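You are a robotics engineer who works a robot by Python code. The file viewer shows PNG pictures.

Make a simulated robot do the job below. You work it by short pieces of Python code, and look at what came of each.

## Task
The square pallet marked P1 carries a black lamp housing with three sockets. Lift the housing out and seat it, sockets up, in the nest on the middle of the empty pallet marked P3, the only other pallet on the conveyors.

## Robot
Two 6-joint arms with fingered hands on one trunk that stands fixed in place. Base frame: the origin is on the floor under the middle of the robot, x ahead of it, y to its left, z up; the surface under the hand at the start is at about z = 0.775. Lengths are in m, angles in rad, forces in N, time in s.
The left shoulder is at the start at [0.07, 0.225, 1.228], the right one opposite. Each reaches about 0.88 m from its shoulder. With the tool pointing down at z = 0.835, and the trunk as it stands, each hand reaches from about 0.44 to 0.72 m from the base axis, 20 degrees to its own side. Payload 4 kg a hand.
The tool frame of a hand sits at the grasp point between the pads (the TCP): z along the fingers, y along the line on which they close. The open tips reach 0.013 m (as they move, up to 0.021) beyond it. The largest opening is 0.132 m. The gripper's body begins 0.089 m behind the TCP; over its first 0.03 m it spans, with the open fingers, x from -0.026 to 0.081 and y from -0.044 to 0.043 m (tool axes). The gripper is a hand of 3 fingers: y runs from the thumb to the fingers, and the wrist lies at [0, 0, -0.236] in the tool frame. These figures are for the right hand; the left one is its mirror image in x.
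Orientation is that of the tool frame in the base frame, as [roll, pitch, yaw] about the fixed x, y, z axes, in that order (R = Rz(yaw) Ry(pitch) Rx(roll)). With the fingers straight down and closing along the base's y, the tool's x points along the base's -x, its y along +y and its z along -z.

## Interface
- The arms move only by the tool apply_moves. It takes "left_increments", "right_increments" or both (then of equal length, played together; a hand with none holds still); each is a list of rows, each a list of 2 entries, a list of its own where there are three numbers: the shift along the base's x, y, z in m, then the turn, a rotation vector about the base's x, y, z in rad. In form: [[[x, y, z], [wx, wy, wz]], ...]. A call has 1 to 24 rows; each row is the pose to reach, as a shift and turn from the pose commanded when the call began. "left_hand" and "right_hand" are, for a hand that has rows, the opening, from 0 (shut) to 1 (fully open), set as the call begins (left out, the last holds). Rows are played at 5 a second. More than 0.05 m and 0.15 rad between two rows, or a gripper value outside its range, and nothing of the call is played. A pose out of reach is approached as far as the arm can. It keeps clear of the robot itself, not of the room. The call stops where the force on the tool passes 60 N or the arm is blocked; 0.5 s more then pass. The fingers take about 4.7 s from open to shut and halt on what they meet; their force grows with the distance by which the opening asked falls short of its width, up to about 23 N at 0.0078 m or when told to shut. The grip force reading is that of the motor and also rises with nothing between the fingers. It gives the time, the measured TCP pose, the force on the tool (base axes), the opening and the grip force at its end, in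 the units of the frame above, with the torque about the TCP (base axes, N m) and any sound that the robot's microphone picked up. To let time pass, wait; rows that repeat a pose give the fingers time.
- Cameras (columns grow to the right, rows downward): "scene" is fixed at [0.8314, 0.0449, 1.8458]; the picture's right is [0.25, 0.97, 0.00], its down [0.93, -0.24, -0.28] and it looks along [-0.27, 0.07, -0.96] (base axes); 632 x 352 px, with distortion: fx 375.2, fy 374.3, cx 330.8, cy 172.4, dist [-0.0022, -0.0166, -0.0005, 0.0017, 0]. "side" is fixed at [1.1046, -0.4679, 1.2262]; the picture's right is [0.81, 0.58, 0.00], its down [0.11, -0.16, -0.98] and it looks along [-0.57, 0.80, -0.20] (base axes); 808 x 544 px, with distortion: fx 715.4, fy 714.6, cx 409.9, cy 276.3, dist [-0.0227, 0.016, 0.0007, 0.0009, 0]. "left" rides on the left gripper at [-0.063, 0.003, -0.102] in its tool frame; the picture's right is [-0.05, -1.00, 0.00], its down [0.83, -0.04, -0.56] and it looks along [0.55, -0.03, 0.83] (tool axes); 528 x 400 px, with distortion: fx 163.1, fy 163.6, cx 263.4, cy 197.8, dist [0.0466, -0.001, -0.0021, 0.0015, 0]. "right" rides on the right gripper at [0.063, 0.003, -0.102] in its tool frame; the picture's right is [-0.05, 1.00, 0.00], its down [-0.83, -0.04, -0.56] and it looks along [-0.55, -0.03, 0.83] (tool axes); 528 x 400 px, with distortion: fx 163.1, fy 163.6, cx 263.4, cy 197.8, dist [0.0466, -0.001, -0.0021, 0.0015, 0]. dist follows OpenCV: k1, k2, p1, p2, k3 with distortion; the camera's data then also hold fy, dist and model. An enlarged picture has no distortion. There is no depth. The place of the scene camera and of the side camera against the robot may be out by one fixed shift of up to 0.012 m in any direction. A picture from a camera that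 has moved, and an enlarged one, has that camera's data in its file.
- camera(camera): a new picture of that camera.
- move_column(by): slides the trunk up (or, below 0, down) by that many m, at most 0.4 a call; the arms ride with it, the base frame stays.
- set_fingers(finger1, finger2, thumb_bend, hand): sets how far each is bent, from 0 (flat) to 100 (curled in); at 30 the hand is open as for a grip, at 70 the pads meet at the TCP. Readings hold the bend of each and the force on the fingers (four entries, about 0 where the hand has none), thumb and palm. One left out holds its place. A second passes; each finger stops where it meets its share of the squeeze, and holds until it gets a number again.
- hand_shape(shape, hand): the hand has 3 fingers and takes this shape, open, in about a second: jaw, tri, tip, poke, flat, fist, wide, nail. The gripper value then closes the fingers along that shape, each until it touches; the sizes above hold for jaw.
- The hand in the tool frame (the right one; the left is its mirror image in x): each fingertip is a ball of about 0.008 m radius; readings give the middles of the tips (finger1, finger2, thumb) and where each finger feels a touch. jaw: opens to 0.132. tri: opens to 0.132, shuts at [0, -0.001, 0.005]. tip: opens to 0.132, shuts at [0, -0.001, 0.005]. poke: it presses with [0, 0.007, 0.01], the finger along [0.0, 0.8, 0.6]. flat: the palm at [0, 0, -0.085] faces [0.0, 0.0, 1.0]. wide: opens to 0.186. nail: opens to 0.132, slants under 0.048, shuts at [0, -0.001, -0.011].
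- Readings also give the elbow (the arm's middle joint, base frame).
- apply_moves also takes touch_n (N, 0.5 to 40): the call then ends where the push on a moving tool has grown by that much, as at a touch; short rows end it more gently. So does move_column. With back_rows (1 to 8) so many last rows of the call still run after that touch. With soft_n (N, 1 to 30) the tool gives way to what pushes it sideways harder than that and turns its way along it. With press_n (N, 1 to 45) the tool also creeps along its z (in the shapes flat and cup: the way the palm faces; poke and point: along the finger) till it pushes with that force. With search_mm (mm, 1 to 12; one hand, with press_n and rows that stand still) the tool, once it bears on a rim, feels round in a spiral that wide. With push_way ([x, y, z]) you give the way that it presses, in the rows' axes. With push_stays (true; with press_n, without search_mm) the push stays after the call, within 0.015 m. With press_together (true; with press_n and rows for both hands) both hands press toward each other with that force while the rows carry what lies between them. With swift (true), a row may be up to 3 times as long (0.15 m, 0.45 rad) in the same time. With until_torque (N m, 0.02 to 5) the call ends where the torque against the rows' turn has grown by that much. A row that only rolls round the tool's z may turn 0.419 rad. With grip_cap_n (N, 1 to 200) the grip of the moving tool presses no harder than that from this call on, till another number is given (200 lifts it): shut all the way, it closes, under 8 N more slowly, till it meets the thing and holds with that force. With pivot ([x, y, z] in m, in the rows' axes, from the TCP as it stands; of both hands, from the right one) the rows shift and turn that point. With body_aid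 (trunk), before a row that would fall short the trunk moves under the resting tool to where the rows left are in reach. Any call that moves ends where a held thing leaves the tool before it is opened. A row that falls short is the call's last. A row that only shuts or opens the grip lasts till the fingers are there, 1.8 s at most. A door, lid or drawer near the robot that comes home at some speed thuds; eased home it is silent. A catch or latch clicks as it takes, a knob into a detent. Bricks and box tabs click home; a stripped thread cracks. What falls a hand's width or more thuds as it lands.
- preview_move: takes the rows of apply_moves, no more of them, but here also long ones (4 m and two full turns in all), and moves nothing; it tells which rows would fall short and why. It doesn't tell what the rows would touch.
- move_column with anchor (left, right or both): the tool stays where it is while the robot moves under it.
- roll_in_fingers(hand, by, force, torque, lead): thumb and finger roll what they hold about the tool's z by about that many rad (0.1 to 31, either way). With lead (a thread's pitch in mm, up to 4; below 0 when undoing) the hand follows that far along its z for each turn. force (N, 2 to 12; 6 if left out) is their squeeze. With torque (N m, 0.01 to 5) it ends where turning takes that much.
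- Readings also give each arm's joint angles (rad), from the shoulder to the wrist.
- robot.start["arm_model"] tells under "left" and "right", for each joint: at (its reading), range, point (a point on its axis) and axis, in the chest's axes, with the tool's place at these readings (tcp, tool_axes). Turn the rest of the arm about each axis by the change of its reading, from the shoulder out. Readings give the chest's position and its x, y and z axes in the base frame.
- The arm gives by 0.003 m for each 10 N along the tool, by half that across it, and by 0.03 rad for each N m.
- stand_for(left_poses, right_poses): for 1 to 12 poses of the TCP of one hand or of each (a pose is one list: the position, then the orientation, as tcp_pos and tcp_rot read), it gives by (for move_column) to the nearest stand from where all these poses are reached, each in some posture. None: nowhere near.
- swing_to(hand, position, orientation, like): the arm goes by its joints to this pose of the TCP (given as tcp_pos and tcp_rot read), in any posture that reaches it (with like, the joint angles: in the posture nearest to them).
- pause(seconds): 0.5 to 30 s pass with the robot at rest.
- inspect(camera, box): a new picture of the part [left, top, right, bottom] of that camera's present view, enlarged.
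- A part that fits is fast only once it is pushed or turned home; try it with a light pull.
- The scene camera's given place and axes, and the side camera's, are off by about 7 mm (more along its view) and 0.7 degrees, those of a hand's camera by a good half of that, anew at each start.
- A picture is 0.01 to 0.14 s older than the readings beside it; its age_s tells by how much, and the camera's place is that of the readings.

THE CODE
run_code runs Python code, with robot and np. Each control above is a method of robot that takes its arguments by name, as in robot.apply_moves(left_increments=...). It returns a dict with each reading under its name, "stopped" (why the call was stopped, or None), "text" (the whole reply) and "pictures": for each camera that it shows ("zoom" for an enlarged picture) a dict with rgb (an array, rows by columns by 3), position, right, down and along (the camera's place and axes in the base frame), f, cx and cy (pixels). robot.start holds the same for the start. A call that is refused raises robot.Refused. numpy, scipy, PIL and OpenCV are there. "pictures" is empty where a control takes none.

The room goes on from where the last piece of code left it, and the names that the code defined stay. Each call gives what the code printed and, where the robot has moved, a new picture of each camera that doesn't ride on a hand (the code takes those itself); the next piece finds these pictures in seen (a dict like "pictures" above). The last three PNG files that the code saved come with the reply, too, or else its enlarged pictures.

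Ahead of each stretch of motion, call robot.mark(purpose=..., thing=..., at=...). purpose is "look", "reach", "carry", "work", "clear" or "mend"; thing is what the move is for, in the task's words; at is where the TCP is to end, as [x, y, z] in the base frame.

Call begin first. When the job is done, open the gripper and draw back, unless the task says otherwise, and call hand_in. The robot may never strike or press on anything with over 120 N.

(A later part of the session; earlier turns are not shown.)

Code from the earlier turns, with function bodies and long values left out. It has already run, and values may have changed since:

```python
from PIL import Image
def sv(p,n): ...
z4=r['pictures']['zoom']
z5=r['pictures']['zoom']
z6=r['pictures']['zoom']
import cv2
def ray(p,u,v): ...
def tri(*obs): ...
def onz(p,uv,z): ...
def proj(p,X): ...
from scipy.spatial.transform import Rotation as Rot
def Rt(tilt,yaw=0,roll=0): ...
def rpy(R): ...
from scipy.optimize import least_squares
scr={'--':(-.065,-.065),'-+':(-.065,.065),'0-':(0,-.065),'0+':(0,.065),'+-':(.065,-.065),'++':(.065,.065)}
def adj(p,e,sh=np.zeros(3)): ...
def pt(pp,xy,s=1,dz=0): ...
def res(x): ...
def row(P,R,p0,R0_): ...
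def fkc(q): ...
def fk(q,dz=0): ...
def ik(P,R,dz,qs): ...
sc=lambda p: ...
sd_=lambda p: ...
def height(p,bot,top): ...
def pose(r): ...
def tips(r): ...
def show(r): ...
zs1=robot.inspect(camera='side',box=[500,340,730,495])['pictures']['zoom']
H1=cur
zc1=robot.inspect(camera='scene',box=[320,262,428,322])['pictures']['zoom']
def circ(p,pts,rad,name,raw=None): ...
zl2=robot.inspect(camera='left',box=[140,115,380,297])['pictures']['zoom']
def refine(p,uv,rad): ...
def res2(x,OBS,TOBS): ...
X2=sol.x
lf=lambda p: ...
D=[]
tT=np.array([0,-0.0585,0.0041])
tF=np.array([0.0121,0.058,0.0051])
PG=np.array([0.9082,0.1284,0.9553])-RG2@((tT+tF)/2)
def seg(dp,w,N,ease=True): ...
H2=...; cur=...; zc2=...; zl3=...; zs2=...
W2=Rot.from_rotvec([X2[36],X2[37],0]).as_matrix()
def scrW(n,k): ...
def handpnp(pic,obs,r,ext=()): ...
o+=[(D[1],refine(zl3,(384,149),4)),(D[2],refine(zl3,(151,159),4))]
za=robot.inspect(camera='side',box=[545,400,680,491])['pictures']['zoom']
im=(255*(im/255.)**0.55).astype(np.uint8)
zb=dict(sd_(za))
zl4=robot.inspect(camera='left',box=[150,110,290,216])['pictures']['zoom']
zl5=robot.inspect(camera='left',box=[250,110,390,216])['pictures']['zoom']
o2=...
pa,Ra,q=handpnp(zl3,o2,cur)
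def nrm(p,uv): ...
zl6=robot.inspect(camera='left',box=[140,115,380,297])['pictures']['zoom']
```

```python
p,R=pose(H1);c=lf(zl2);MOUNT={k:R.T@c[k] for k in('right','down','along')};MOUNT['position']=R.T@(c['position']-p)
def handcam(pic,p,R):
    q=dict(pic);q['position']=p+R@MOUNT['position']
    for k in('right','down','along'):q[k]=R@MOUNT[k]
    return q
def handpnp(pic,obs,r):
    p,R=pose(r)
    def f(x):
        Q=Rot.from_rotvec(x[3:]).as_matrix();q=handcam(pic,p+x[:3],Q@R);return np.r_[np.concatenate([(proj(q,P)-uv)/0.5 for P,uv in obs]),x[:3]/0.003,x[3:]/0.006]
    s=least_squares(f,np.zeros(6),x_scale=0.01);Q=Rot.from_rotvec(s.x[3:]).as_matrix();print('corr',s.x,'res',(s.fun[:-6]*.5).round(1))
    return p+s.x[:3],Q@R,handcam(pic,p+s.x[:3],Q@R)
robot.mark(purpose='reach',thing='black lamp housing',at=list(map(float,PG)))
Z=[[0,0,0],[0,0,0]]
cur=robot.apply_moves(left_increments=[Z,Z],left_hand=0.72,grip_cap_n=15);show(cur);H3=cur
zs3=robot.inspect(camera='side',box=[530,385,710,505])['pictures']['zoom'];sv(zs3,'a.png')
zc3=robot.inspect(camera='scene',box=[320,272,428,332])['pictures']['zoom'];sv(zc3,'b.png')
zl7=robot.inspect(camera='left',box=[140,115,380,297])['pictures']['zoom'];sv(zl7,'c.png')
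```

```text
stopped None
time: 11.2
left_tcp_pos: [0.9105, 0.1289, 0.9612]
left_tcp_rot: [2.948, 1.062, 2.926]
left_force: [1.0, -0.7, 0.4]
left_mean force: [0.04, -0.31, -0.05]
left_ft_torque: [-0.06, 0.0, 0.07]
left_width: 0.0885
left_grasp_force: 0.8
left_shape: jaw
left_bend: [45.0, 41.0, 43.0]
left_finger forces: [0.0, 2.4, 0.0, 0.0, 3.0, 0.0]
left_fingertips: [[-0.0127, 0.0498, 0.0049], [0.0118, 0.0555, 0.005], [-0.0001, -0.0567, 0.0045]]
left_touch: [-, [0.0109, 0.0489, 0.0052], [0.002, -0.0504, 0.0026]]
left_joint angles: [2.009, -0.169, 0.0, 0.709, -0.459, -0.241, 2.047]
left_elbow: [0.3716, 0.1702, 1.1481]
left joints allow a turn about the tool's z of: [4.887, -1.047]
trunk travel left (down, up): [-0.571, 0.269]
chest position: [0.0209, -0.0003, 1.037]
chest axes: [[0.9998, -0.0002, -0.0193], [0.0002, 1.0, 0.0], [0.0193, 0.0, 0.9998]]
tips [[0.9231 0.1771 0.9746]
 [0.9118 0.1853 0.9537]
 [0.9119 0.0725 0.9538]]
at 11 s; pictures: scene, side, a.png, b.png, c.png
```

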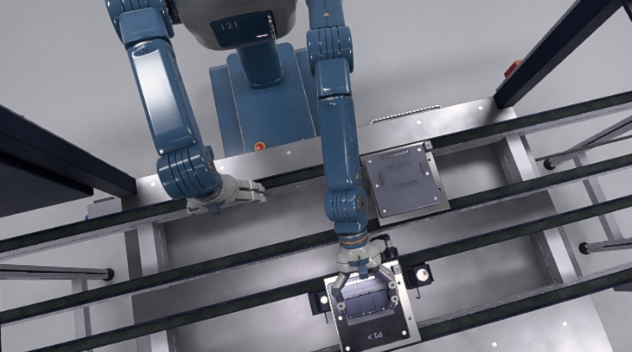

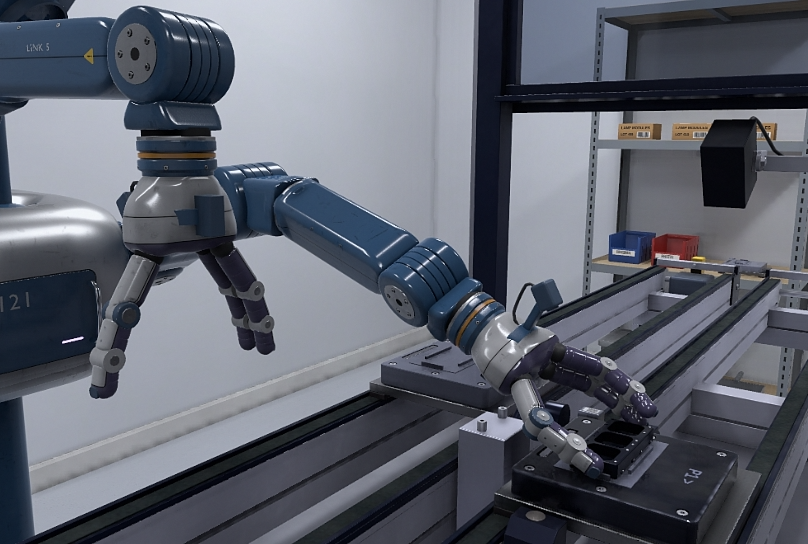

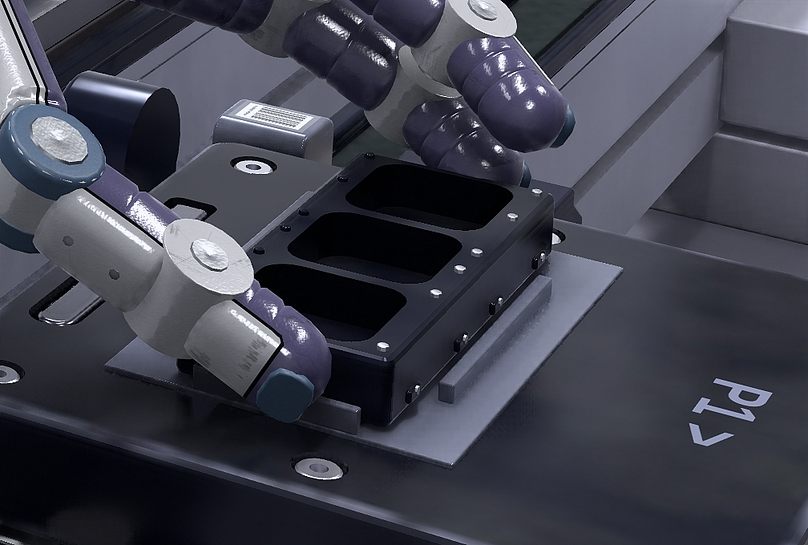

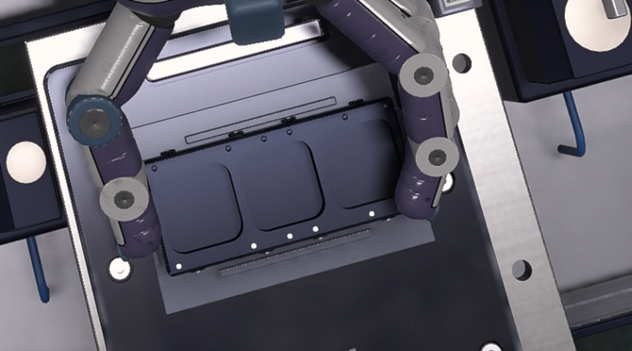

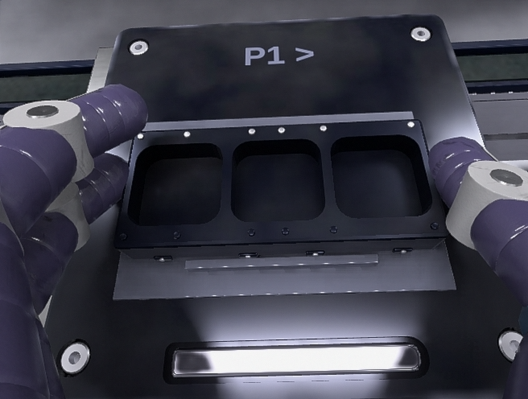

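```python
cur=robot.apply_moves(left_increments=[Z],left_hand=0.65,grip_cap_n=15);show(cur);H4=cur
ff=cur['left_finger forces']
if ff[1]>4.5 and ff[4]>4.5:
    robot.mark(purpose='carry',thing='black lamp housing',at=[0.901,0.129,1.012])
    rows=[[[x,0,z],[0,0,0]] for x,z in [(0,.003),(0,.008),(-.0005,.016),(-.002,.027),(-.004,.038),(-.006,.046),(-.007,.05)]]
    print(robot.preview_move(left_increments=rows)['text'])
    cur=robot.apply_moves(left_increments=rows);show(cur);H5=cur
zs4=robot.inspect(camera='side',box=[510,320,740,500])['pictures']['zoom'];sv(zs4,'a.png')
zc4=robot.inspect(camera='scene',box=[320,272,428,332])['pictures']['zoom'];sv(zc4,'b.png')
zl8=robot.inspect(camera='left',box=[140,115,380,297])['pictures']['zoom'];sv(zl8,'c.png')
```

```text
stopped None
time: 12.1
left_tcp_pos: [0.9097, 0.127, 0.9606]
left_tcp_rot: [2.949, 1.063, 2.926]
left_force: [0.6, -1.4, 0.7]
left_mean force: [0.21, -0.63, 0.26]
left_ft_torque: [-0.06, -0.04, -0.03]
left_width: 0.0827
left_grasp_force: 3.1
left_shape: jaw
left_bend: [51.0, 41.0, 44.0]
left_finger forces: [0.0, 8.2, 0.1, 0.0, 9.9, 0.0]
left_fingertips: [[-0.0116, 0.039, 0.0052], [0.0113, 0.0565, 0.0049], [-0.0004, -0.0537, 0.0047]]
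left_touch: [-, [0.0109, 0.0509, 0.0059], [0.0011, -0.0483, 0.0044]]
left_joint angles: [2.011, -0.169, 0.0, 0.709, -0.457, -0.239, 2.046]
left_elbow: [0.3716, 0.1702, 1.1481]
left joints allow a turn about the tool's z of: [4.887, -1.047]
trunk travel left (down, up): [-0.571, 0.269]
chest position: [0.0207, -0.0006, 1.037]
chest axes: [[0.9998, -0.0002, -0.0191], [0.0002, 1.0, 0.0003], [0.0191, -0.0003, 0.9998]]
tips [[0.9216 0.1646 0.9719]
 [0.9113 0.1844 0.9536]
 [0.9115 0.0736 0.9537]]
every row is in reach
left fingertips at the last pose, as now bent (base frame): [[0.914, 0.166, 1.024], [0.903, 0.185, 1.004], [0.904, 0.075, 1.004]]
stopped None
time: 14.0
left_tcp_pos: [0.9011, 0.1285, 1.0107]
left_tcp_rot: [2.944, 1.065, 2.92]
left_force: [0.3, 0.5, -0.6]
left_ft_torque: [-0.03, 0.03, -0.06]
left_width: 0.0879
left_grasp_force: 6.2
left_shape: jaw
left_bend: [46.0, 41.0, 43.0]
left_finger forces: [0.0, 5.2, 0.0, 0.1, 5.2, 0.0]
left_fingertips: [[-0.0129, 0.0467, 0.0061], [0.0125, 0.0545, 0.0047], [-0.0002, -0.0566, 0.0037]]
left_touch: [-, [0.011, 0.05, 0.0054], [0.0011, -0.0496, 0.0025]]
left_joint angles: [2.11, -0.171, 0.0, 0.749, -0.342, -0.288, 1.939]
left_elbow: [0.3554, 0.1699, 1.1737]
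left joints allow a turn about the tool's z of: [4.887, -1.047]
trunk travel left (down, up): [-0.571, 0.269]
chest position: [0.0201, 0.0, 1.0394]
chest axes: [[0.9998, -0.0001, -0.0194], [0.0001, 1.0, 0.0], [0.0194, 0.0, 0.9998]]
tips [[0.9148 0.1736 1.0235]
 [0.9019 0.184  1.0027]
 [0.9017 0.0722 1.0037]]
at 14 s; pictures: scene, side, a.png, b.png, c.png
```

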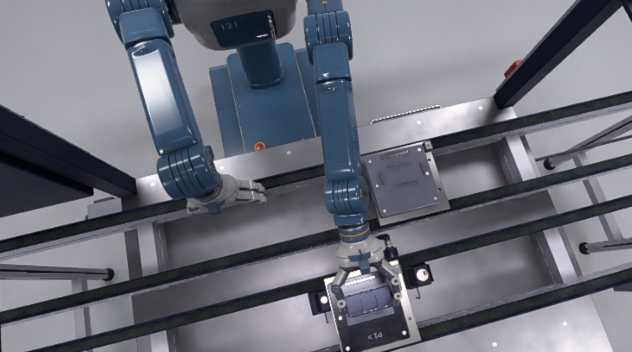

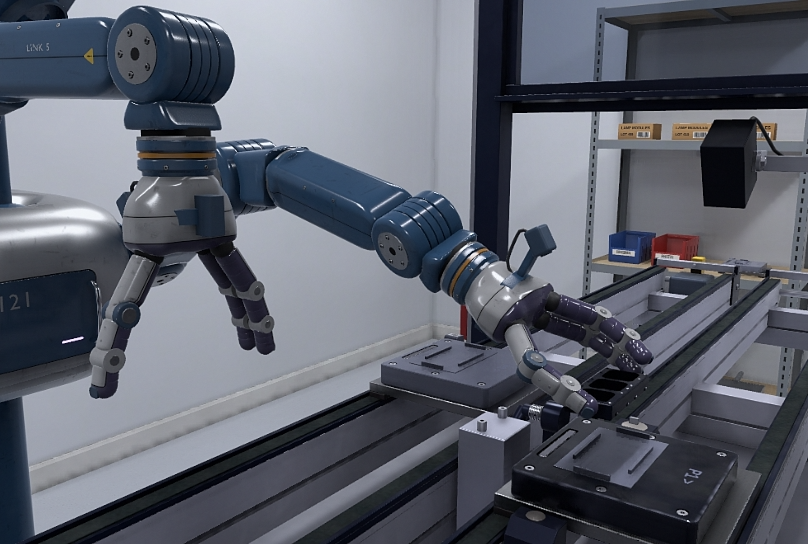

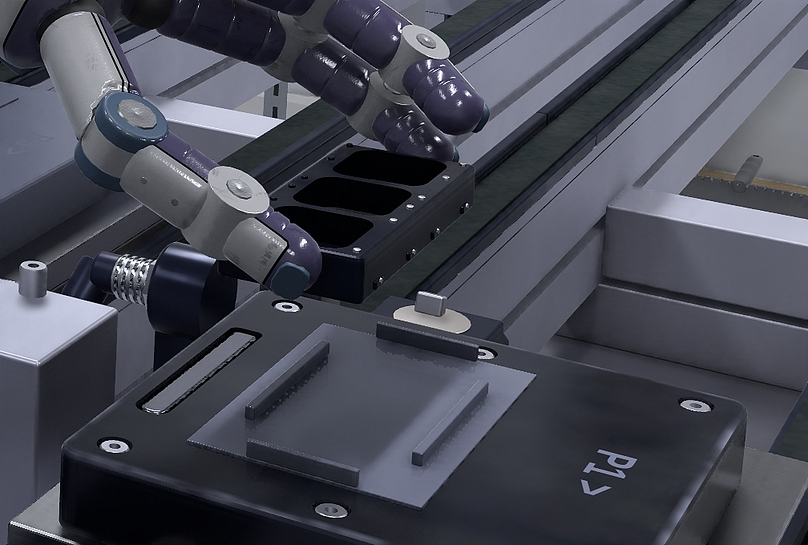

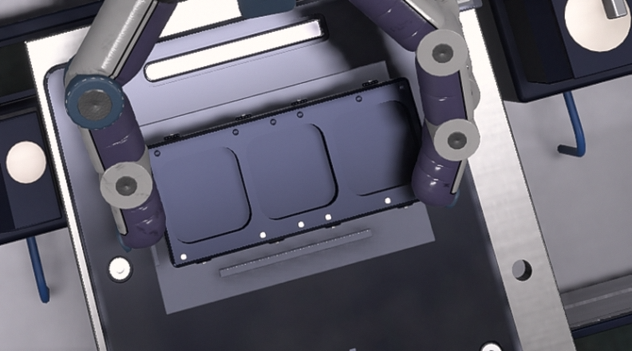

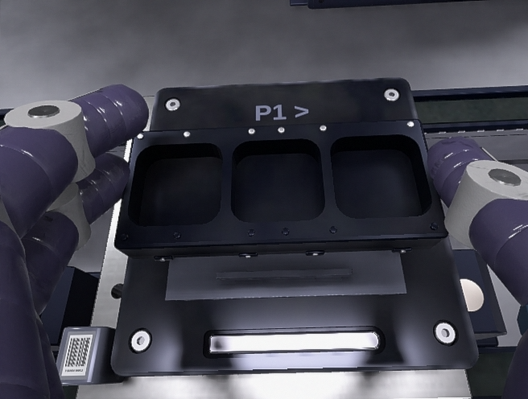

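```python
qa=np.array(cur['left_joint angles']);DZ=cur['chest position'][2]-1.2281
pf,Rf,_=fk(qa,DZ);print(pf,pose(cur)[0],Rot.from_matrix(Rf@pose(cur)[1].T).as_rotvec())
dP=np.array([-0.2684+0.007,0.1639,-0.012])
qb,e=ik(pf+dP,Rf,DZ,[2.85,.42,0,2.18,.17,.45,.9]);print(qb,e)
rowsJ=[]
for i in range(1,21):
    s=i/20;s=3*s*s-2*s**3;q=qa+(qb-qa)*s;P,R,J=fk(q,DZ);rowsJ.append(row(P,R,pf,Rf))
    if i%2==0: print(P,np.degrees(rowsJ[-1][1]).round(1),q[5].round(3),J[3])
print(robot.preview_move(left_increments=rowsJ)['text'])
rowsS=seg(dP,[0,0,0],20);print(robot.preview_move(left_increments=rowsS)['text'])
q=qa
for rw in rowsS:
    q,e=ik(pf+rw[0],Rf,DZ,q);print(q,round(e,4))
```

```text
[0.9019 0.1277 1.0118] [0.9011 0.1285 1.0107] [-0.     -0.0014  0.0021]
[2.9038 0.3909 0.     2.153  0.2599 0.3763 0.8408] 5.990827196730438e-10
[0.8993 0.1382 1.0131] [ 0.3  0.1 -0.1] -0.269 [0.3786 0.1747 1.1752]
[0.8902 0.1654 1.0167] [ 0.8  0.3 -0.2] -0.219 [0.3712 0.1884 1.1933]
[0.8723 0.2021 1.0211] [ 1.1  0.4 -0.2] -0.145 [0.3574 0.2087 1.2187]
[0.8438 0.2399 1.0246] [1.1 0.2 0. ] -0.054 [0.3364 0.2333 1.2466]
[0.8058 0.271  1.0251] [ 0.6 -0.2  0.3] 0.044 [0.309  0.2601 1.2725]
[0.762  0.2907 1.0218] [ 0.1 -0.5  0.7] 0.142 [0.2777 0.2866 1.293 ]
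[0.7177 0.2985 1.0154] [-0.2 -0.6  0.8] 0.233 [0.2466 0.3106 1.3066]
[0.6787 0.2977 1.008 ] [-0.2 -0.4  0.6] 0.307 [0.22   0.33   1.3137]
[0.6509 0.2937 1.0021] [-0.1 -0.1  0.2] 0.358 [0.2017 0.3429 1.3164]
[0.6405 0.2916 0.9998] [ 0. -0.  0.] 0.376 [0.195  0.3476 1.317 ]
every row is in reach
left fingertips at the last pose, as now bent (base frame): [[0.653, 0.338, 1.012], [0.642, 0.348, 0.992], [0.642, 0.237, 0.993]]
left hand would fall short: row 8, 9, 10, 11, 12, 13, 14, 15, 16, 17, 18, 19, 20 (row 8: joint 6 at its end (1 is at the shoulder); short by 0.012 m and 0.0 rad; another posture of the arm reaches the last pose; with body_aid the robot looks for a place from which the rows are in reach)
left fingertips at the last pose, as now bent (base frame): [[0.653, 0.338, 1.012], [0.642, 0.348, 0.992], [0.642, 0.237, 0.993]]
[ 2.1216 -0.1702  0.      0.7716 -0.3479 -0.2768  1.9461] 0.0
[ 2.1525 -0.1679  0.      0.8319 -0.3661 -0.247   1.9669] 0.0
[ 2.1963 -0.1638  0.      0.9172 -0.4001 -0.205   2.0033] 0.0
[ 2.2475 -0.1577  0.      1.0166 -0.4615 -0.1562  2.0653] 0.0
[ 2.3024 -0.149   0.      1.123  -0.5883 -0.1052  2.1896] 0.0
[ 2.3586 -0.1373  0.      1.2318 -0.9426 -0.058   2.5372] 0.0
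[ 2.4116 -0.1212  0.      1.3227 -1.4202 -0.0354  3.002 ] 0.0035
[ 2.4626 -0.1003  0.      1.3964 -1.439  -0.0234  3.002 ] 0.0109
[ 2.5149 -0.0753  0.      1.4706 -1.4627 -0.0135  3.002 ] 0.018
[ 2.5676 -0.0456  0.      1.5437 -1.4919 -0.0067  3.002 ] 0.0248
[ 2.62   -0.0105  0.      1.6146 -1.5268 -0.0037  3.002 ] 0.031
[ 2.6715  0.0305  0.      1.6823 -1.5678 -0.0054  3.002 ] 0.0366
[ 2.7218  0.078   0.      1.7463 -1.6149 -0.0123  3.002 ] 0.0412
[ 2.7705  0.1324  0.      1.8061 -1.6682 -0.0249  3.002 ] 0.0448
[ 2.8173  0.1936  0.      1.8618 -1.7271 -0.0435  3.002 ] 0.0472
[ 2.8616  0.2605  0.      1.913  -1.7901 -0.068   3.002 ] 0.0485
[ 2.9023  0.3305  0.      1.9592 -1.8545 -0.0973  3.002 ] 0.0486
[ 2.9373  0.3975  0.      1.9985 -1.9148 -0.1284  3.002 ] 0.048
[ 2.9622  0.4496  0.      2.0267 -1.9608 -0.1546  3.002 ] 0.0471
[ 2.9671  0.464   0.      2.033  -1.9736 -0.1619  3.002 ] 0.0467
at 14 s; pictures: scene, side
```

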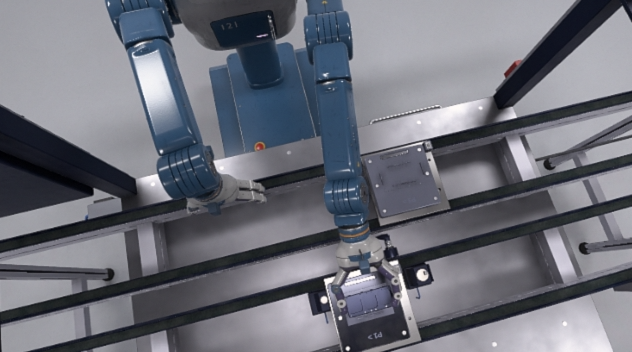

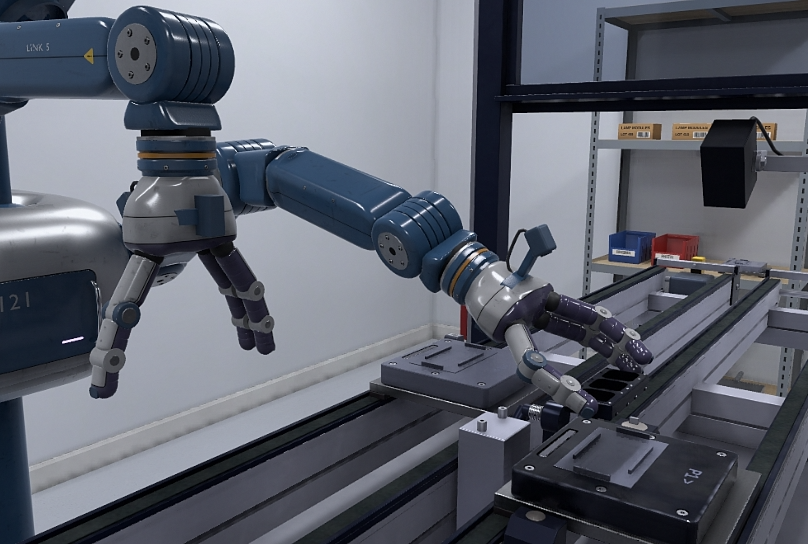

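```python
dP=np.array([-0.2684+0.007,0.1639,-0.024])
qb,e=ik(pf+dP,Rf,DZ,qb);rowsJ=[]
for i in range(1,19):
    s=i/18;s=3*s*s-2*s**3;P,R,J=fk(qa+(qb-qa)*s,DZ);rowsJ.append(row(P,R,pf,Rf))
pv=robot.preview_move(left_increments=rowsJ)['text'];print(pv)
if pv.startswith('every'):
    robot.mark(purpose='carry',thing='black lamp housing',at=list(map(float,pf+dP)))
    cur=robot.apply_moves(left_increments=rowsJ);show(cur);H6=cur
    zs5=robot.inspect(camera='side',box=[375,285,555,405])['pictures']['zoom'];sv(zs5,'a.png')
    zc5=robot.inspect(camera='scene',box=[340,142,470,216])['pictures']['zoom'];sv(zc5,'b.png')
    zl9=robot.inspect(camera='left',box=[140,115,380,297])['pictures']['zoom'];sv(zl9,'c.png')
```

```text
every row is in reach
left fingertips at the last pose, as now bent (base frame): [[0.653, 0.338, 1.0], [0.642, 0.348, 0.98], [0.642, 0.237, 0.981]]
stopped None
time: 18.1
left_tcp_pos: [0.6412, 0.2929, 0.9862]
left_tcp_rot: [2.953, 1.07, 2.941]
left_force: [-0.1, 0.7, -0.3]
left_ft_torque: [0.0, 0.01, -0.02]
left_width: 0.0861
left_grasp_force: 1.8
left_shape: jaw
left_bend: [47.0, 41.0, 43.0]
left_finger forces: [0.0, 4.4, 0.0, 0.0, 4.5, 0.1]
left_fingertips: [[-0.0117, 0.0461, 0.0054], [0.0113, 0.0556, 0.0053], [0.001, -0.0552, 0.0039]]
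left_touch: [-, [0.011, 0.0498, 0.0047], [0.0012, -0.0487, 0.0017]]
left_joint angles: [2.871, 0.387, 0.0, 2.164, 0.216, 0.421, 0.895]
left_elbow: [0.1793, 0.3481, 1.3202]
left joints allow a turn about the tool's z of: [3.84, -1.92]
trunk travel left (down, up): [-0.571, 0.269]
chest position: [0.02, 0.0, 1.0394]
chest axes: [[0.9998, -0.0001, -0.0193], [0.0001, 1.0, 0.0], [0.0193, 0.0, 0.9998]]
tips [[0.6531 0.3377 0.9981]
 [0.6425 0.3494 0.9788]
 [0.6423 0.2381 0.9785]]
at 18 s; pictures: scene, side, a.png, b.png, c.png
```

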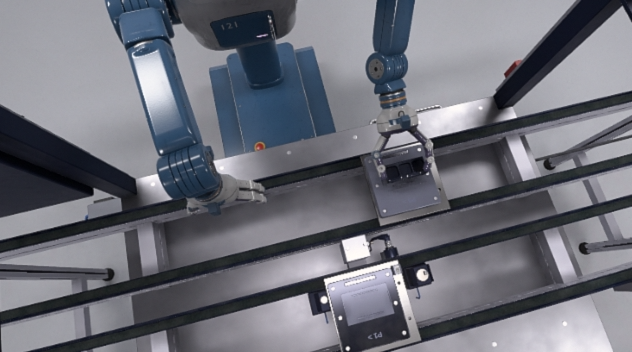

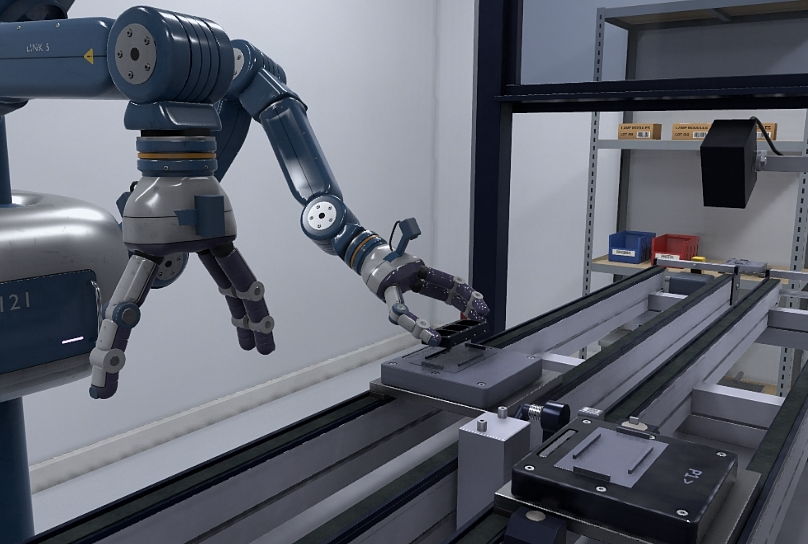

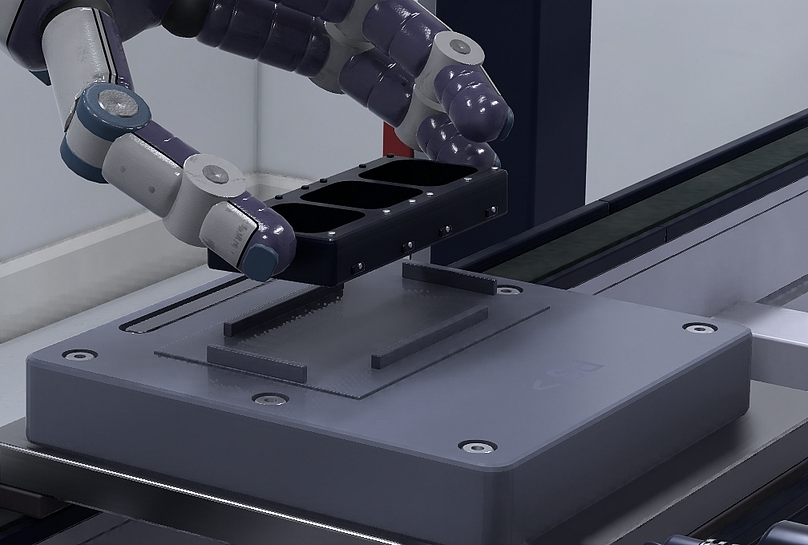

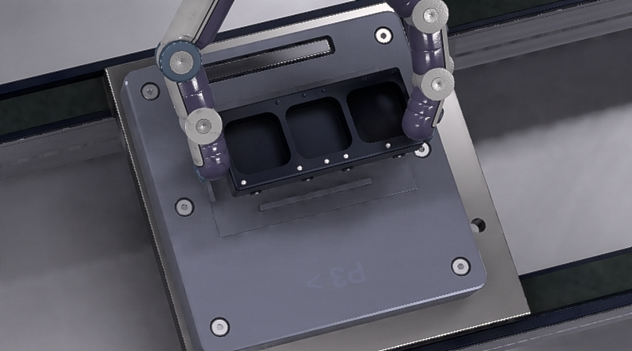

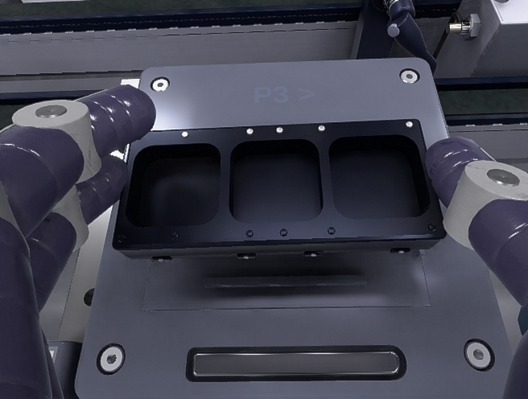

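```python
Dc=np.mean(D,0)
# housing dots as they sat in P1's nest, relative to that pallet
dots=[onz(sc(z5),uv,0.9577) for uv in [(196,280),(287,255),(330,243.5),(361,235),(428.5,216.5),(477.5,203)]]+[onz(sc(z5),uv,0.9581) for uv in [(167,162),(256,139),(299,127),(329.5,118.5),(396,100),(444,88)]]
dots=np.array(dots);dots+=Dc-dots[[0,5,6,11]].mean(0);loc=dots-Dc;print(loc)
goal=Dc-X2[:3]+X2[4:7];print('goal',goal)
rb=[tri((sc(z6),a),(sd_(z4),b))[0] for a,b in [((223,103),(237,194)),((386,65),(344,149)),((264,236),(378,224)),((428,197),(481,177)),((171,142),(219,215)),((196,227),(310,235)),((456,73),(403,136)),((482,156),(491,151))]]
print(np.array(rb),np.mean(rb,0))
o=[(scrW(3,k),a) for k,a in [('--',(479,354.5)),('-+',(111.5,358)),('+-',(408.5,76.5)),('++',(160,85))]]
pa,Ra,hq=handpnp(zl9,o,cur);print(pa)
print('near rib in hand view',proj(hq,rb[0]),proj(hq,rb[1]))
print('side',[proj(sd_(zs5),scrW(3,k))-a for k,a in [('--',(79,356)),('0-',(269,400)),('+-',(478,447)),('++',(700,328))]])
print('scene',[proj(sc(zc5),scrW(3,k))-a for k,a in [('--',(150,91)),('0-',(184,207)),('+-',(219.5,327)),('++',(461,266)),('-+',(383.5,35.5))]])
def fith(ob,c0):
    def f(x):
        Q=Rot.from_rotvec(x[3:]).as_matrix();return np.concatenate([proj(c,x[:3]+Q@loc[i])-uv for c,i,uv in ob])
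    s=least_squares(f,np.r_[c0,0,0,0],x_scale=0.01);print('off',(s.x[:3]-goal)*1000,'rot deg',np.degrees(s.x[3:]),'rms',s.fun.std());return s.x
oh=[(hq,i,uv) for i,uv in [(0,(410,124)),(1,(321,128)),(2,(279,129.5)),(3,(250,131)),(4,(184.5,134)),(6,(433,228)),(7,(331,231)),(8,(283,232)),(9,(250,233)),(10,(176,235)),(11,(121,238))]]
os_=[(sd_(zs5),i,uv) for i,uv in enumerate([(331,233),(386,211),(410,201),(425,194),(467,178),(495,167)])]
oc=[(sc(zc5),i,uv) for i,uv in enumerate([(243,182),(299,168),(326.5,161),(346,156),(388,145)])]
xh=fith(oh,goal);xf=fith(os_+oc,goal);xa=fith(oh+os_+oc,goal)
```

```text
[[ 0.0176 -0.0456 -0.0002]
 [ 0.0177 -0.0163 -0.0002]
 [ 0.0178 -0.0024 -0.0002]
 [ 0.0179  0.0076 -0.0002]
 [ 0.018   0.0296 -0.0002]
 [ 0.018   0.0456 -0.0002]
 [-0.0181 -0.0452  0.0002]
 [-0.0177 -0.0164  0.0002]
 [-0.0177 -0.0023  0.0002]
 [-0.0178  0.0077  0.0002]
 [-0.0178  0.0295  0.0002]
 [-0.0175  0.0453  0.0002]]
goal [0.6384 0.2922 0.9586]
[[0.6134 0.2625 0.9479]
 [0.614  0.3219 0.9477]
 [0.6627 0.2624 0.9477]
 [0.6634 0.3216 0.9473]
 [0.6223 0.2405 0.9486]
 [0.6538 0.2403 0.9485]
 [0.6226 0.3445 0.948 ]
 [0.6543 0.3439 0.9486]] [0.6383 0.2922 0.948 ]
corr [-0.0007  0.0009  0.0016 -0.0058 -0.0014 -0.0041] res [-0.3 -0.3 -0.3  0.3  0.5 -0.3  0.4  0.3]
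[0.6405 0.2938 0.9878]
near rib in hand view [364.6454 278.7366] [204.0771 280.5132]
side [array([ 0.0126, -0.4924]), array([ 0.7966, -0.3798]), array([-0.5136,  0.6418]), array([0.1747, 0.7683])]
scene [array([-0.0502, -0.1799]), array([ 0.1191, -0.1434]), array([0.0484, 0.1717]), array([-0.2663,  0.4406]), array([-0.0541, -0.5913])]
off [-1.3371  2.1741 25.3821] rot deg [-0.3389 -2.7198  0.608 ] rms 0.6352474830348649
off [34.4667  2.553  28.615 ] rot deg [ -0.4398 169.275   -0.6733] rms 0.9044949616448777
off [-1.0006  2.2365 24.8575] rot deg [-0.4643 -2.6887  0.6734] rms 0.8758762524678224
at 18 s; pictures: none, as the robot has not moved
```

```python
w=-np.radians([-0.4,-2.5,0.64]);Q=Rot.from_rotvec(w).as_matrix()
hc=xa[:3];tgt=goal+np.array([0,0,0.008])
dp=tgt+Q@(pa-hc)-pa;print(dp)
rows=seg(dp,w,5);pv=robot.preview_move(left_increments=rows)['text'];print(pv)
if pv.startswith('every'):
    robot.mark(purpose='carry',thing='black lamp housing',at=list(map(float,pa+dp)))
    cur=robot.apply_moves(left_increments=rows);show(cur);H7=cur
    zs6=robot.inspect(camera='side',box=[390,305,525,396])['pictures']['zoom'];sv(zs6,'a.png')
    zc6=robot.inspect(camera='scene',box=[340,142,470,216])['pictures']['zoom'];sv(zc6,'b.png')
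    zl10=robot.inspect(camera='left',box=[130,112,400,317])['pictures']['zoom'];sv(zl10,'c.png')
```

```text
[ 0.0012 -0.0023 -0.017 ]
every row is in reach
left fingertips at the last pose, as now bent (base frame): [[0.656, 0.334, 0.983], [0.643, 0.347, 0.964], [0.642, 0.234, 0.963]]
stopped None
time: 19.6
left_tcp_pos: [0.642, 0.2904, 0.9693]
left_tcp_rot: [2.95, 1.033, 2.919]
left_force: [-0.2, 0.4, -0.8]
left_ft_torque: [0.03, -0.02, 0.0]
left_width: 0.0866
left_grasp_force: 1.8
left_shape: jaw
left_bend: [46.0, 41.0, 43.0]
left_finger forces: [0.0, 3.3, 0.0, 0.0, 3.3, 0.0]
left_fingertips: [[-0.0118, 0.0471, 0.0046], [0.0113, 0.0556, 0.0053], [-0.0009, -0.0554, 0.0033]]
left_touch: [-, [0.011, 0.0486, 0.0052], [0.0005, -0.0485, 0.0015]]
left_joint angles: [2.834, 0.379, 0.0, 2.15, 0.192, 0.4, 0.909]
left_elbow: [0.1864, 0.3423, 1.3132]
left joints allow a turn about the tool's z of: [3.84, -1.92]
trunk travel left (down, up): [-0.571, 0.269]
chest position: [0.0199, -0.0001, 1.0394]
chest axes: [[0.9998, -0.0001, -0.0192], [0.0001, 1.0, 0.0], [0.0192, -0.0001, 0.9998]]
tips [[0.6546 0.3359 0.9817]
 [0.6441 0.3469 0.9624]
 [0.6421 0.2353 0.963 ]]
at 20 s; pictures: scene, side, a.png, b.png, c.png
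```

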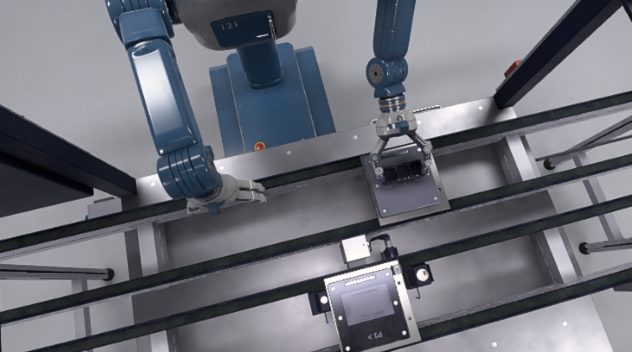

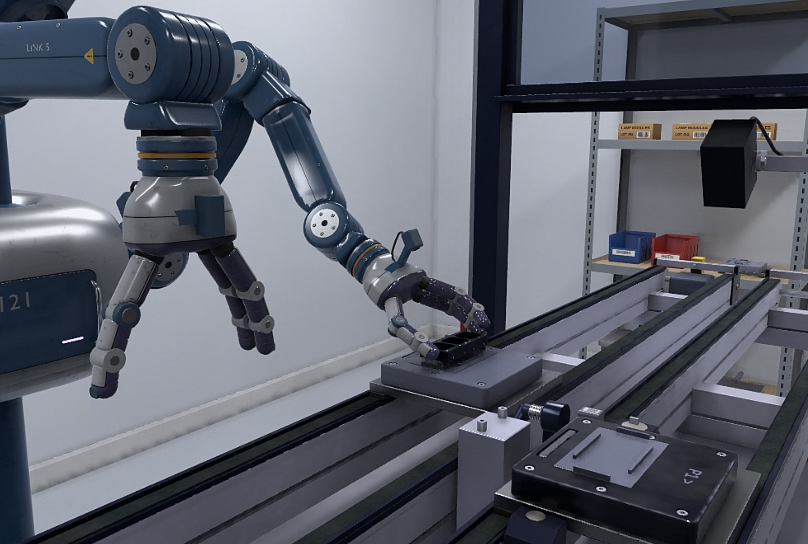

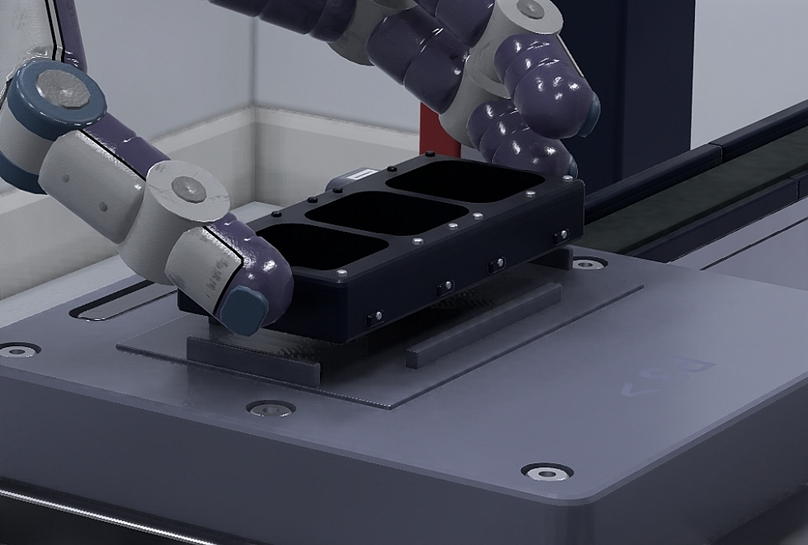

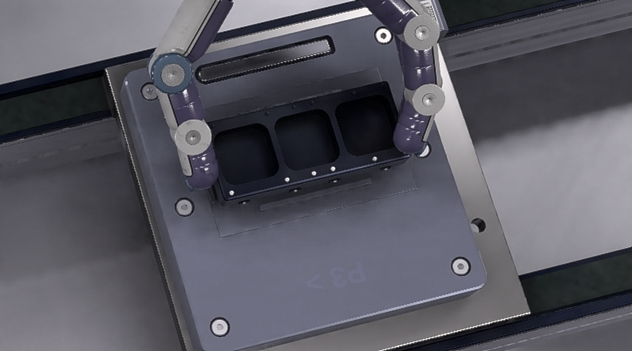

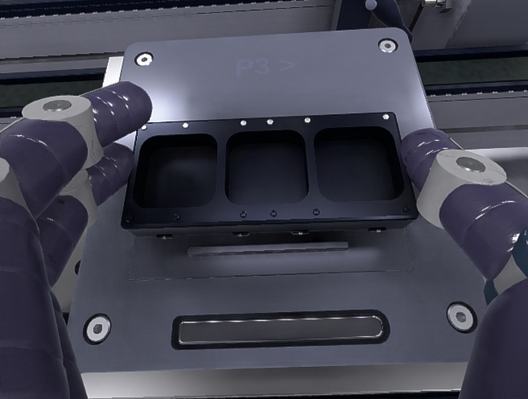

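```python
o=[(scrW(3,k),a) for k,a in [('--',(461,317.5)),('-+',(97.5,328.5)),('+-',(387.5,46)),('++',(143.5,59.5))]]
pa,Ra,hq=handpnp(zl10,o,cur)
oh=[(hq,i,uv) for i,uv in [(0,(385.5,116)),(1,(307,120)),(2,(269.5,121.5)),(3,(243.5,123)),(4,(185.5,125)),(5,(143,127)),(6,(406,210)),(7,(316,212)),(8,(273,213)),(9,(243,214)),(10,(177,216)),(11,(128,218))]]
os_=[(sd_(zs6),i,uv) for i,uv in [(0,(342,272)),(1,(417,241)),(2,(452,226)),(3,(478,215)),(4,(531,193)),(5,(567,178)),(7,(276,212)),(8,(312,199)),(9,(337,189)),(10,(392,167)),(11,(430,153))]]
oc=[(sc(zc6),i,uv) for i,uv in enumerate([(231,192),(287,179),(314,173),(333.5,168),(374.5,158.5)])]
xh=fith(oh,goal);xf=fith(os_+oc,goal);xa=fith(oh+os_+oc,goal)
off=xa[:3]-goal
if np.abs(off[:2]).max()<0.0016 and abs(xa[5])<0.02:
    w=list(map(float,-xa[3:]*0.7))
    rows=[[[float(-off[0]),float(-off[1]),z],w] for z in (-0.0015,-0.003,-0.0045,-0.006,-0.007,-0.008,-0.009,-0.010,-0.011)]
    robot.mark(purpose='carry',thing='black lamp housing',at=list(map(float,pa-off)))
    cur=robot.apply_moves(left_increments=rows,touch_n=2.5);show(cur);H8=cur
    zs7=robot.inspect(camera='side',box=[390,305,525,396])['pictures']['zoom'];circ(sd_(zs7),goal+loc[:6],0.0015,'a.png')
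    zc7=robot.inspect(camera='scene',box=[340,142,470,216])['pictures']['zoom'];circ(sc(zc7),goal+loc[:5],0.002,'b.png')
    zl11=robot.inspect(camera='left',box=[130,112,400,317])['pictures']['zoom'];sv(zl11,'c.png')
```

```text
corr [ 0.0002  0.0006  0.0022 -0.0072  0.0022 -0.0025] res [-0.2 -0.1 -0.3  0.2  0.1 -0.4  0.6  0.2]
off [ 0.0207 -0.8243  9.2243] rot deg [ 0.1375 -0.6195 -0.4939] rms 0.5411964153516352
off [ 0.0377 -0.4597  8.5471] rot deg [-0.3198 -0.5292 -0.5282] rms 0.5123178405298204
off [ 0.2137 -0.7355  8.6739] rot deg [-0.2883 -0.6038 -0.5531] rms 0.623017921263139
stopped stopped in row 9 (left hand): the force on the tool changed by as much as was asked; the commanded pose now lies on the row's line, as far along as the tool got
time: 22.2
left_tcp_pos: [0.6414, 0.2901, 0.9614]
left_tcp_rot: [2.952, 1.025, 2.929]
left_force: [0.1, -0.4, 1.9]
left_ft_torque: [-0.08, 0.01, 0.02]
left_width: 0.0879
left_grasp_force: 2.9
left_shape: jaw
left_bend: [46.0, 41.0, 43.0]
left_finger forces: [0.0, 4.0, 0.1, 0.0, 5.1, 0.0]
left_fingertips: [[-0.0121, 0.0466, 0.0058], [0.0113, 0.0556, 0.0053], [-0.0009, -0.0554, 0.0033]]
left_touch: [-, [0.0113, 0.0502, 0.0048], [0.0022, -0.0504, 0.0038]]
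left_joint angles: [2.812, 0.372, 0.0, 2.15, 0.187, 0.415, 0.925]
left_elbow: [0.1969, 0.3415, 1.3116]
left joints allow a turn about the tool's z of: [3.84, -1.92]
trunk travel left (down, up): [-0.571, 0.269]
chest position: [0.0196, -0.0002, 1.0395]
chest axes: [[0.9998, -0.0001, -0.0188], [0.0001, 1.0, 0.0002], [0.0188, -0.0002, 0.9998]]
stopped in row 9 (left hand): the force on the tool changed by as much as was asked; the commanded pose now lies on the row's line, as far along as the tool got
tips [[0.6548 0.3351 0.9733]
 [0.643  0.3466 0.9545]
 [0.6419 0.235  0.9551]]
[343.4473 314.284 ] 7.356663713881661
[418.94 280.22] 7.164415464956512
[453.6924 264.7693] 7.077215637120297
[478.0845 253.7732] 7.0151567611952235
[529.9071 230.4172] 6.883341539494818
[566.3882 213.9256] 6.790267496498503
[229.9217 197.1724] 3.9739106572724943
[285.4903 183.4163] 3.963753929227333
[311.7626 177.0888] 3.9590633269365494
[330.704  172.4091] 3.955607132060776
[371.959  162.2211] 3.948082286571758
at 22 s; pictures: scene, side, a.png, b.png, c.png
```

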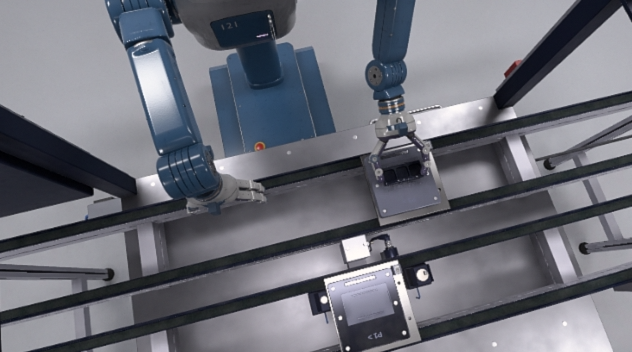

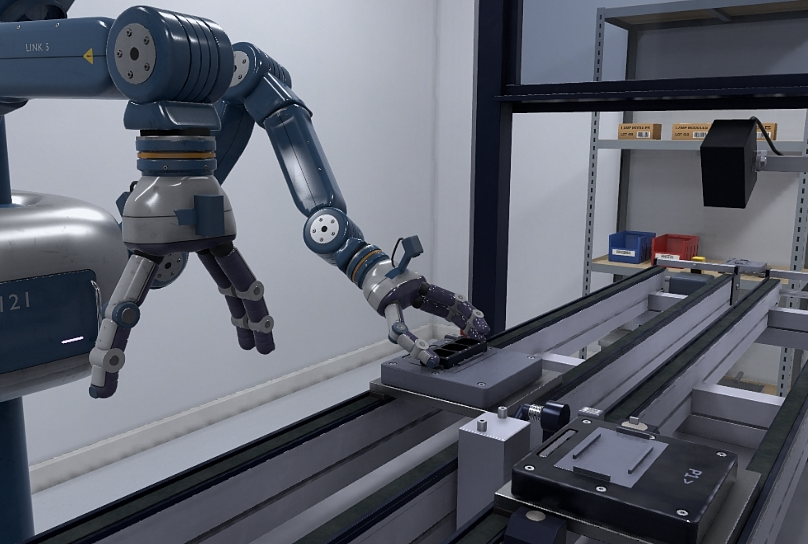

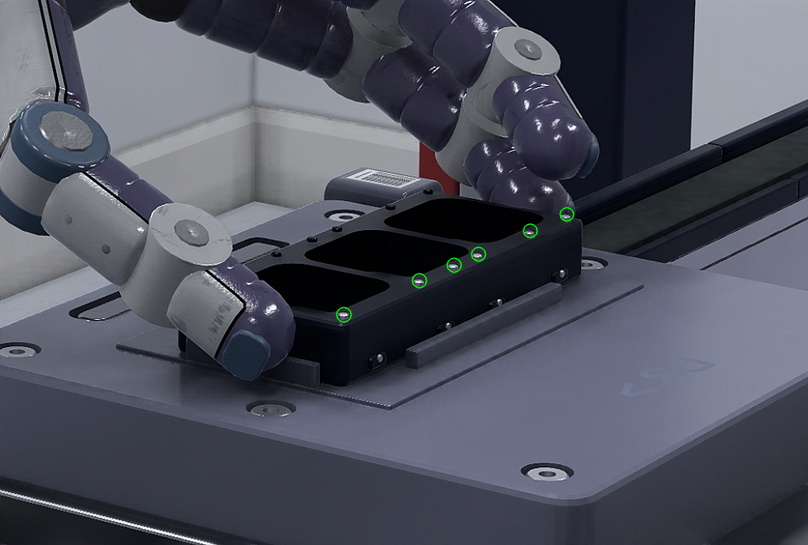

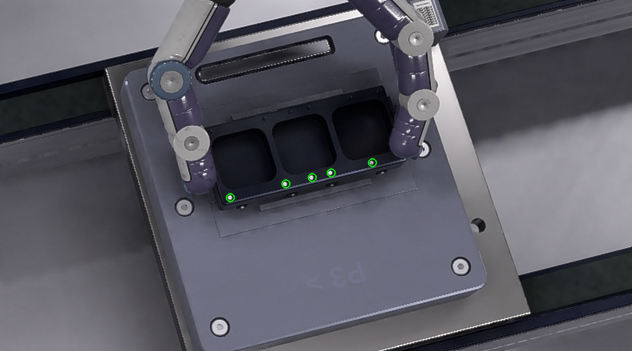

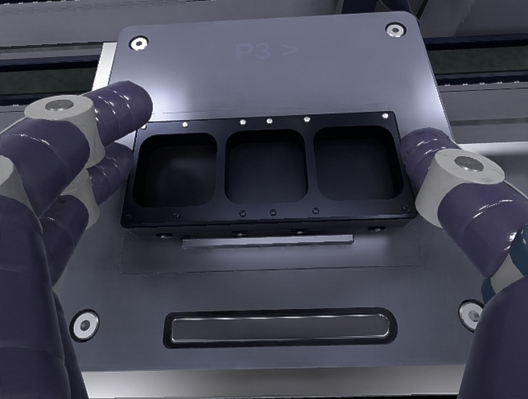

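```python
p,R=pose(cur);up=np.array([0.0,0,0.10]);rows=seg(up,[0,0,0],8)
pv=robot.preview_move(left_increments=rows)['text'];print(pv)
robot.mark(purpose='clear',thing='black lamp housing',at=list(map(float,p+up)))
cur=robot.apply_moves(left_increments=[Z],left_hand=0.9);print(cur['left_width'],cur['left_finger forces'],cur['left_fingertips'],cur['stopped'])
if cur['left_width']>0.108:
    cur=robot.apply_moves(left_increments=rows,left_hand=1.0) if pv.startswith('every') else robot.move_column(by=0.10)
    show(cur)
zs8=robot.inspect(camera='side',box=[390,305,525,396])['pictures']['zoom'];circ(sd_(zs8),goal+loc,0.0015,'a.png')
zc8=robot.inspect(camera='scene',box=[368,152,433,202])['pictures']['zoom'];sv(zc8,'b.png')
zl12=robot.inspect(camera='left',box=[170,165,370,317])['pictures']['zoom'];sv(zl12,'c.png')
```

```text
every row is in reach
left fingertips at the last pose, as now bent (base frame): [[0.655, 0.336, 1.073], [0.643, 0.348, 1.054], [0.642, 0.235, 1.053]]
0.1182 [0.0, 0.1, 0.0, 0.1, 0.0, 0.0] [[-0.0119, 0.0675, 0.0046], [0.0121, 0.0678, 0.0051], [-0.0005, -0.0685, 0.0041]] None
stopped None
time: 25.6
left_tcp_pos: [0.6443, 0.2894, 1.0533]
left_tcp_rot: [2.952, 1.014, 2.932]
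left_force: [0.4, 0.0, -0.9]
left_ft_torque: [0.04, 0.01, -0.02]
left_width: 0.1314
left_grasp_force: 0.0
left_shape: jaw
left_bend: [30.0, 30.0, 30.0]
left_finger forces: [0.0, 0.0, 0.0, 0.0, 0.0, 0.0]
left_fingertips: [[-0.0114, 0.0746, 0.0057], [0.0117, 0.0745, 0.0056], [-0.0004, -0.0745, 0.004]]
left_joint angles: [3.002, 0.312, 0.0, 2.047, 0.846, 0.166, 0.33]
left_elbow: [0.1418, 0.3245, 1.3395]
left joints allow a turn about the tool's z of: [3.316, -2.793]
trunk travel left (down, up): [-0.571, 0.269]
chest position: [0.0199, 0.0001, 1.0394]
chest axes: [[0.9998, 0.0, -0.0192], [0.0, 1.0, -0.0001], [0.0192, 0.0001, 0.9998]]
tips [[0.6586 0.3624 1.0674]
 [0.6466 0.3648 1.0479]
 [0.6444 0.2154 1.0441]]
[343.4473 314.284 ] 7.356663713881661
[418.94 280.22] 7.164415464956512
[453.6924 264.7693] 7.077215637120297
[478.0845 253.7732] 7.0151567611952235
[529.9071 230.4172] 6.883341539494818
[566.3882 213.9256] 6.790267496498503
[199.7211 282.4047] 7.187977150702389
[277.2966 250.6396] 7.008420673876455
[312.7368 235.5278] 6.923001149417328
[337.4232 225.0095] 6.863546141019975
[389.9931 202.6327] 6.737060929110801
[428.0936 187.3166] 6.650484363239892
at 26 s; pictures: scene, side, a.png, b.png, c.png
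```

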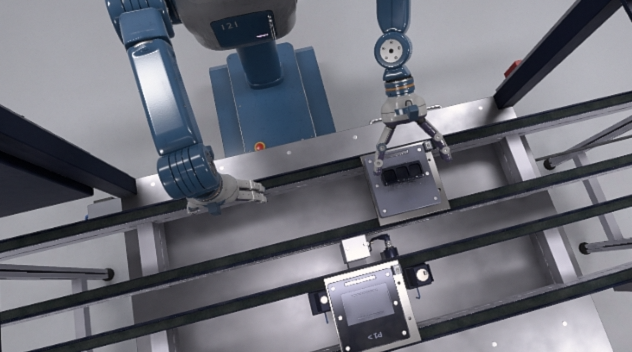

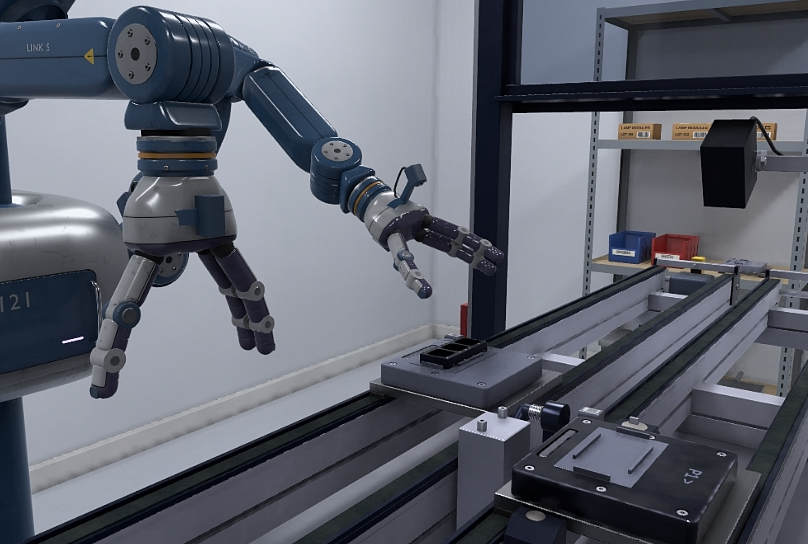

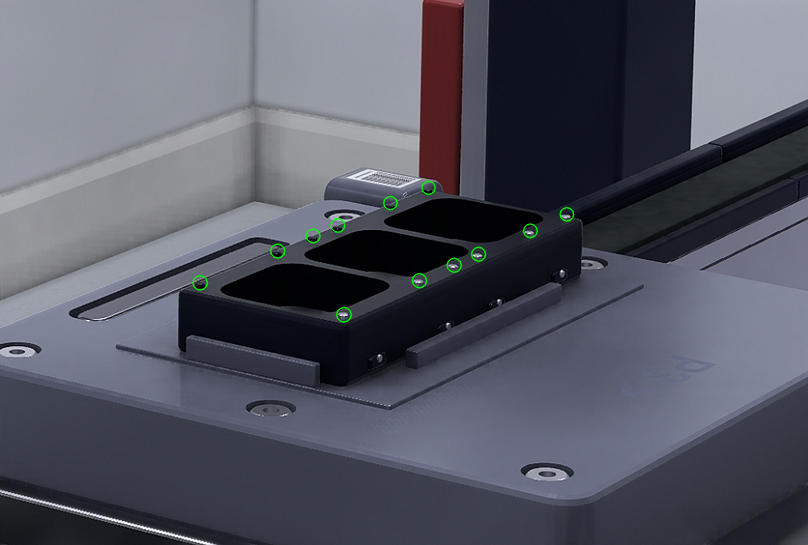

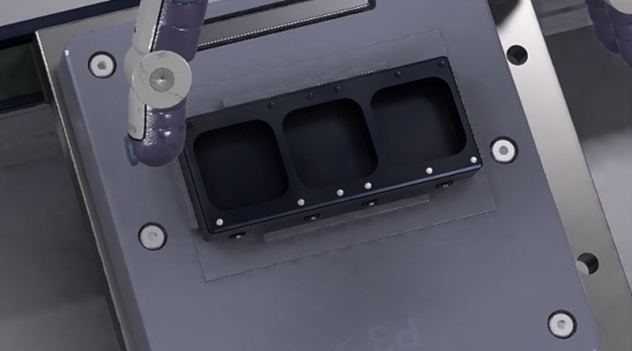

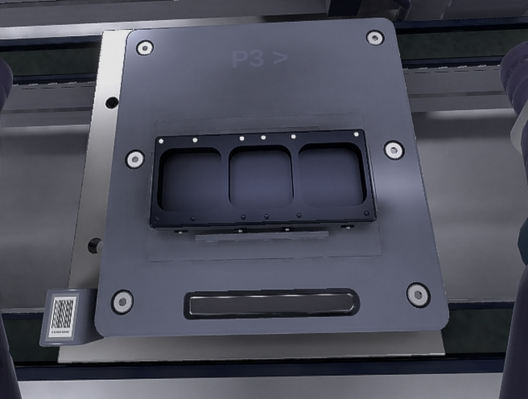

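Request:
hand_in()

```text
Handed in.
```

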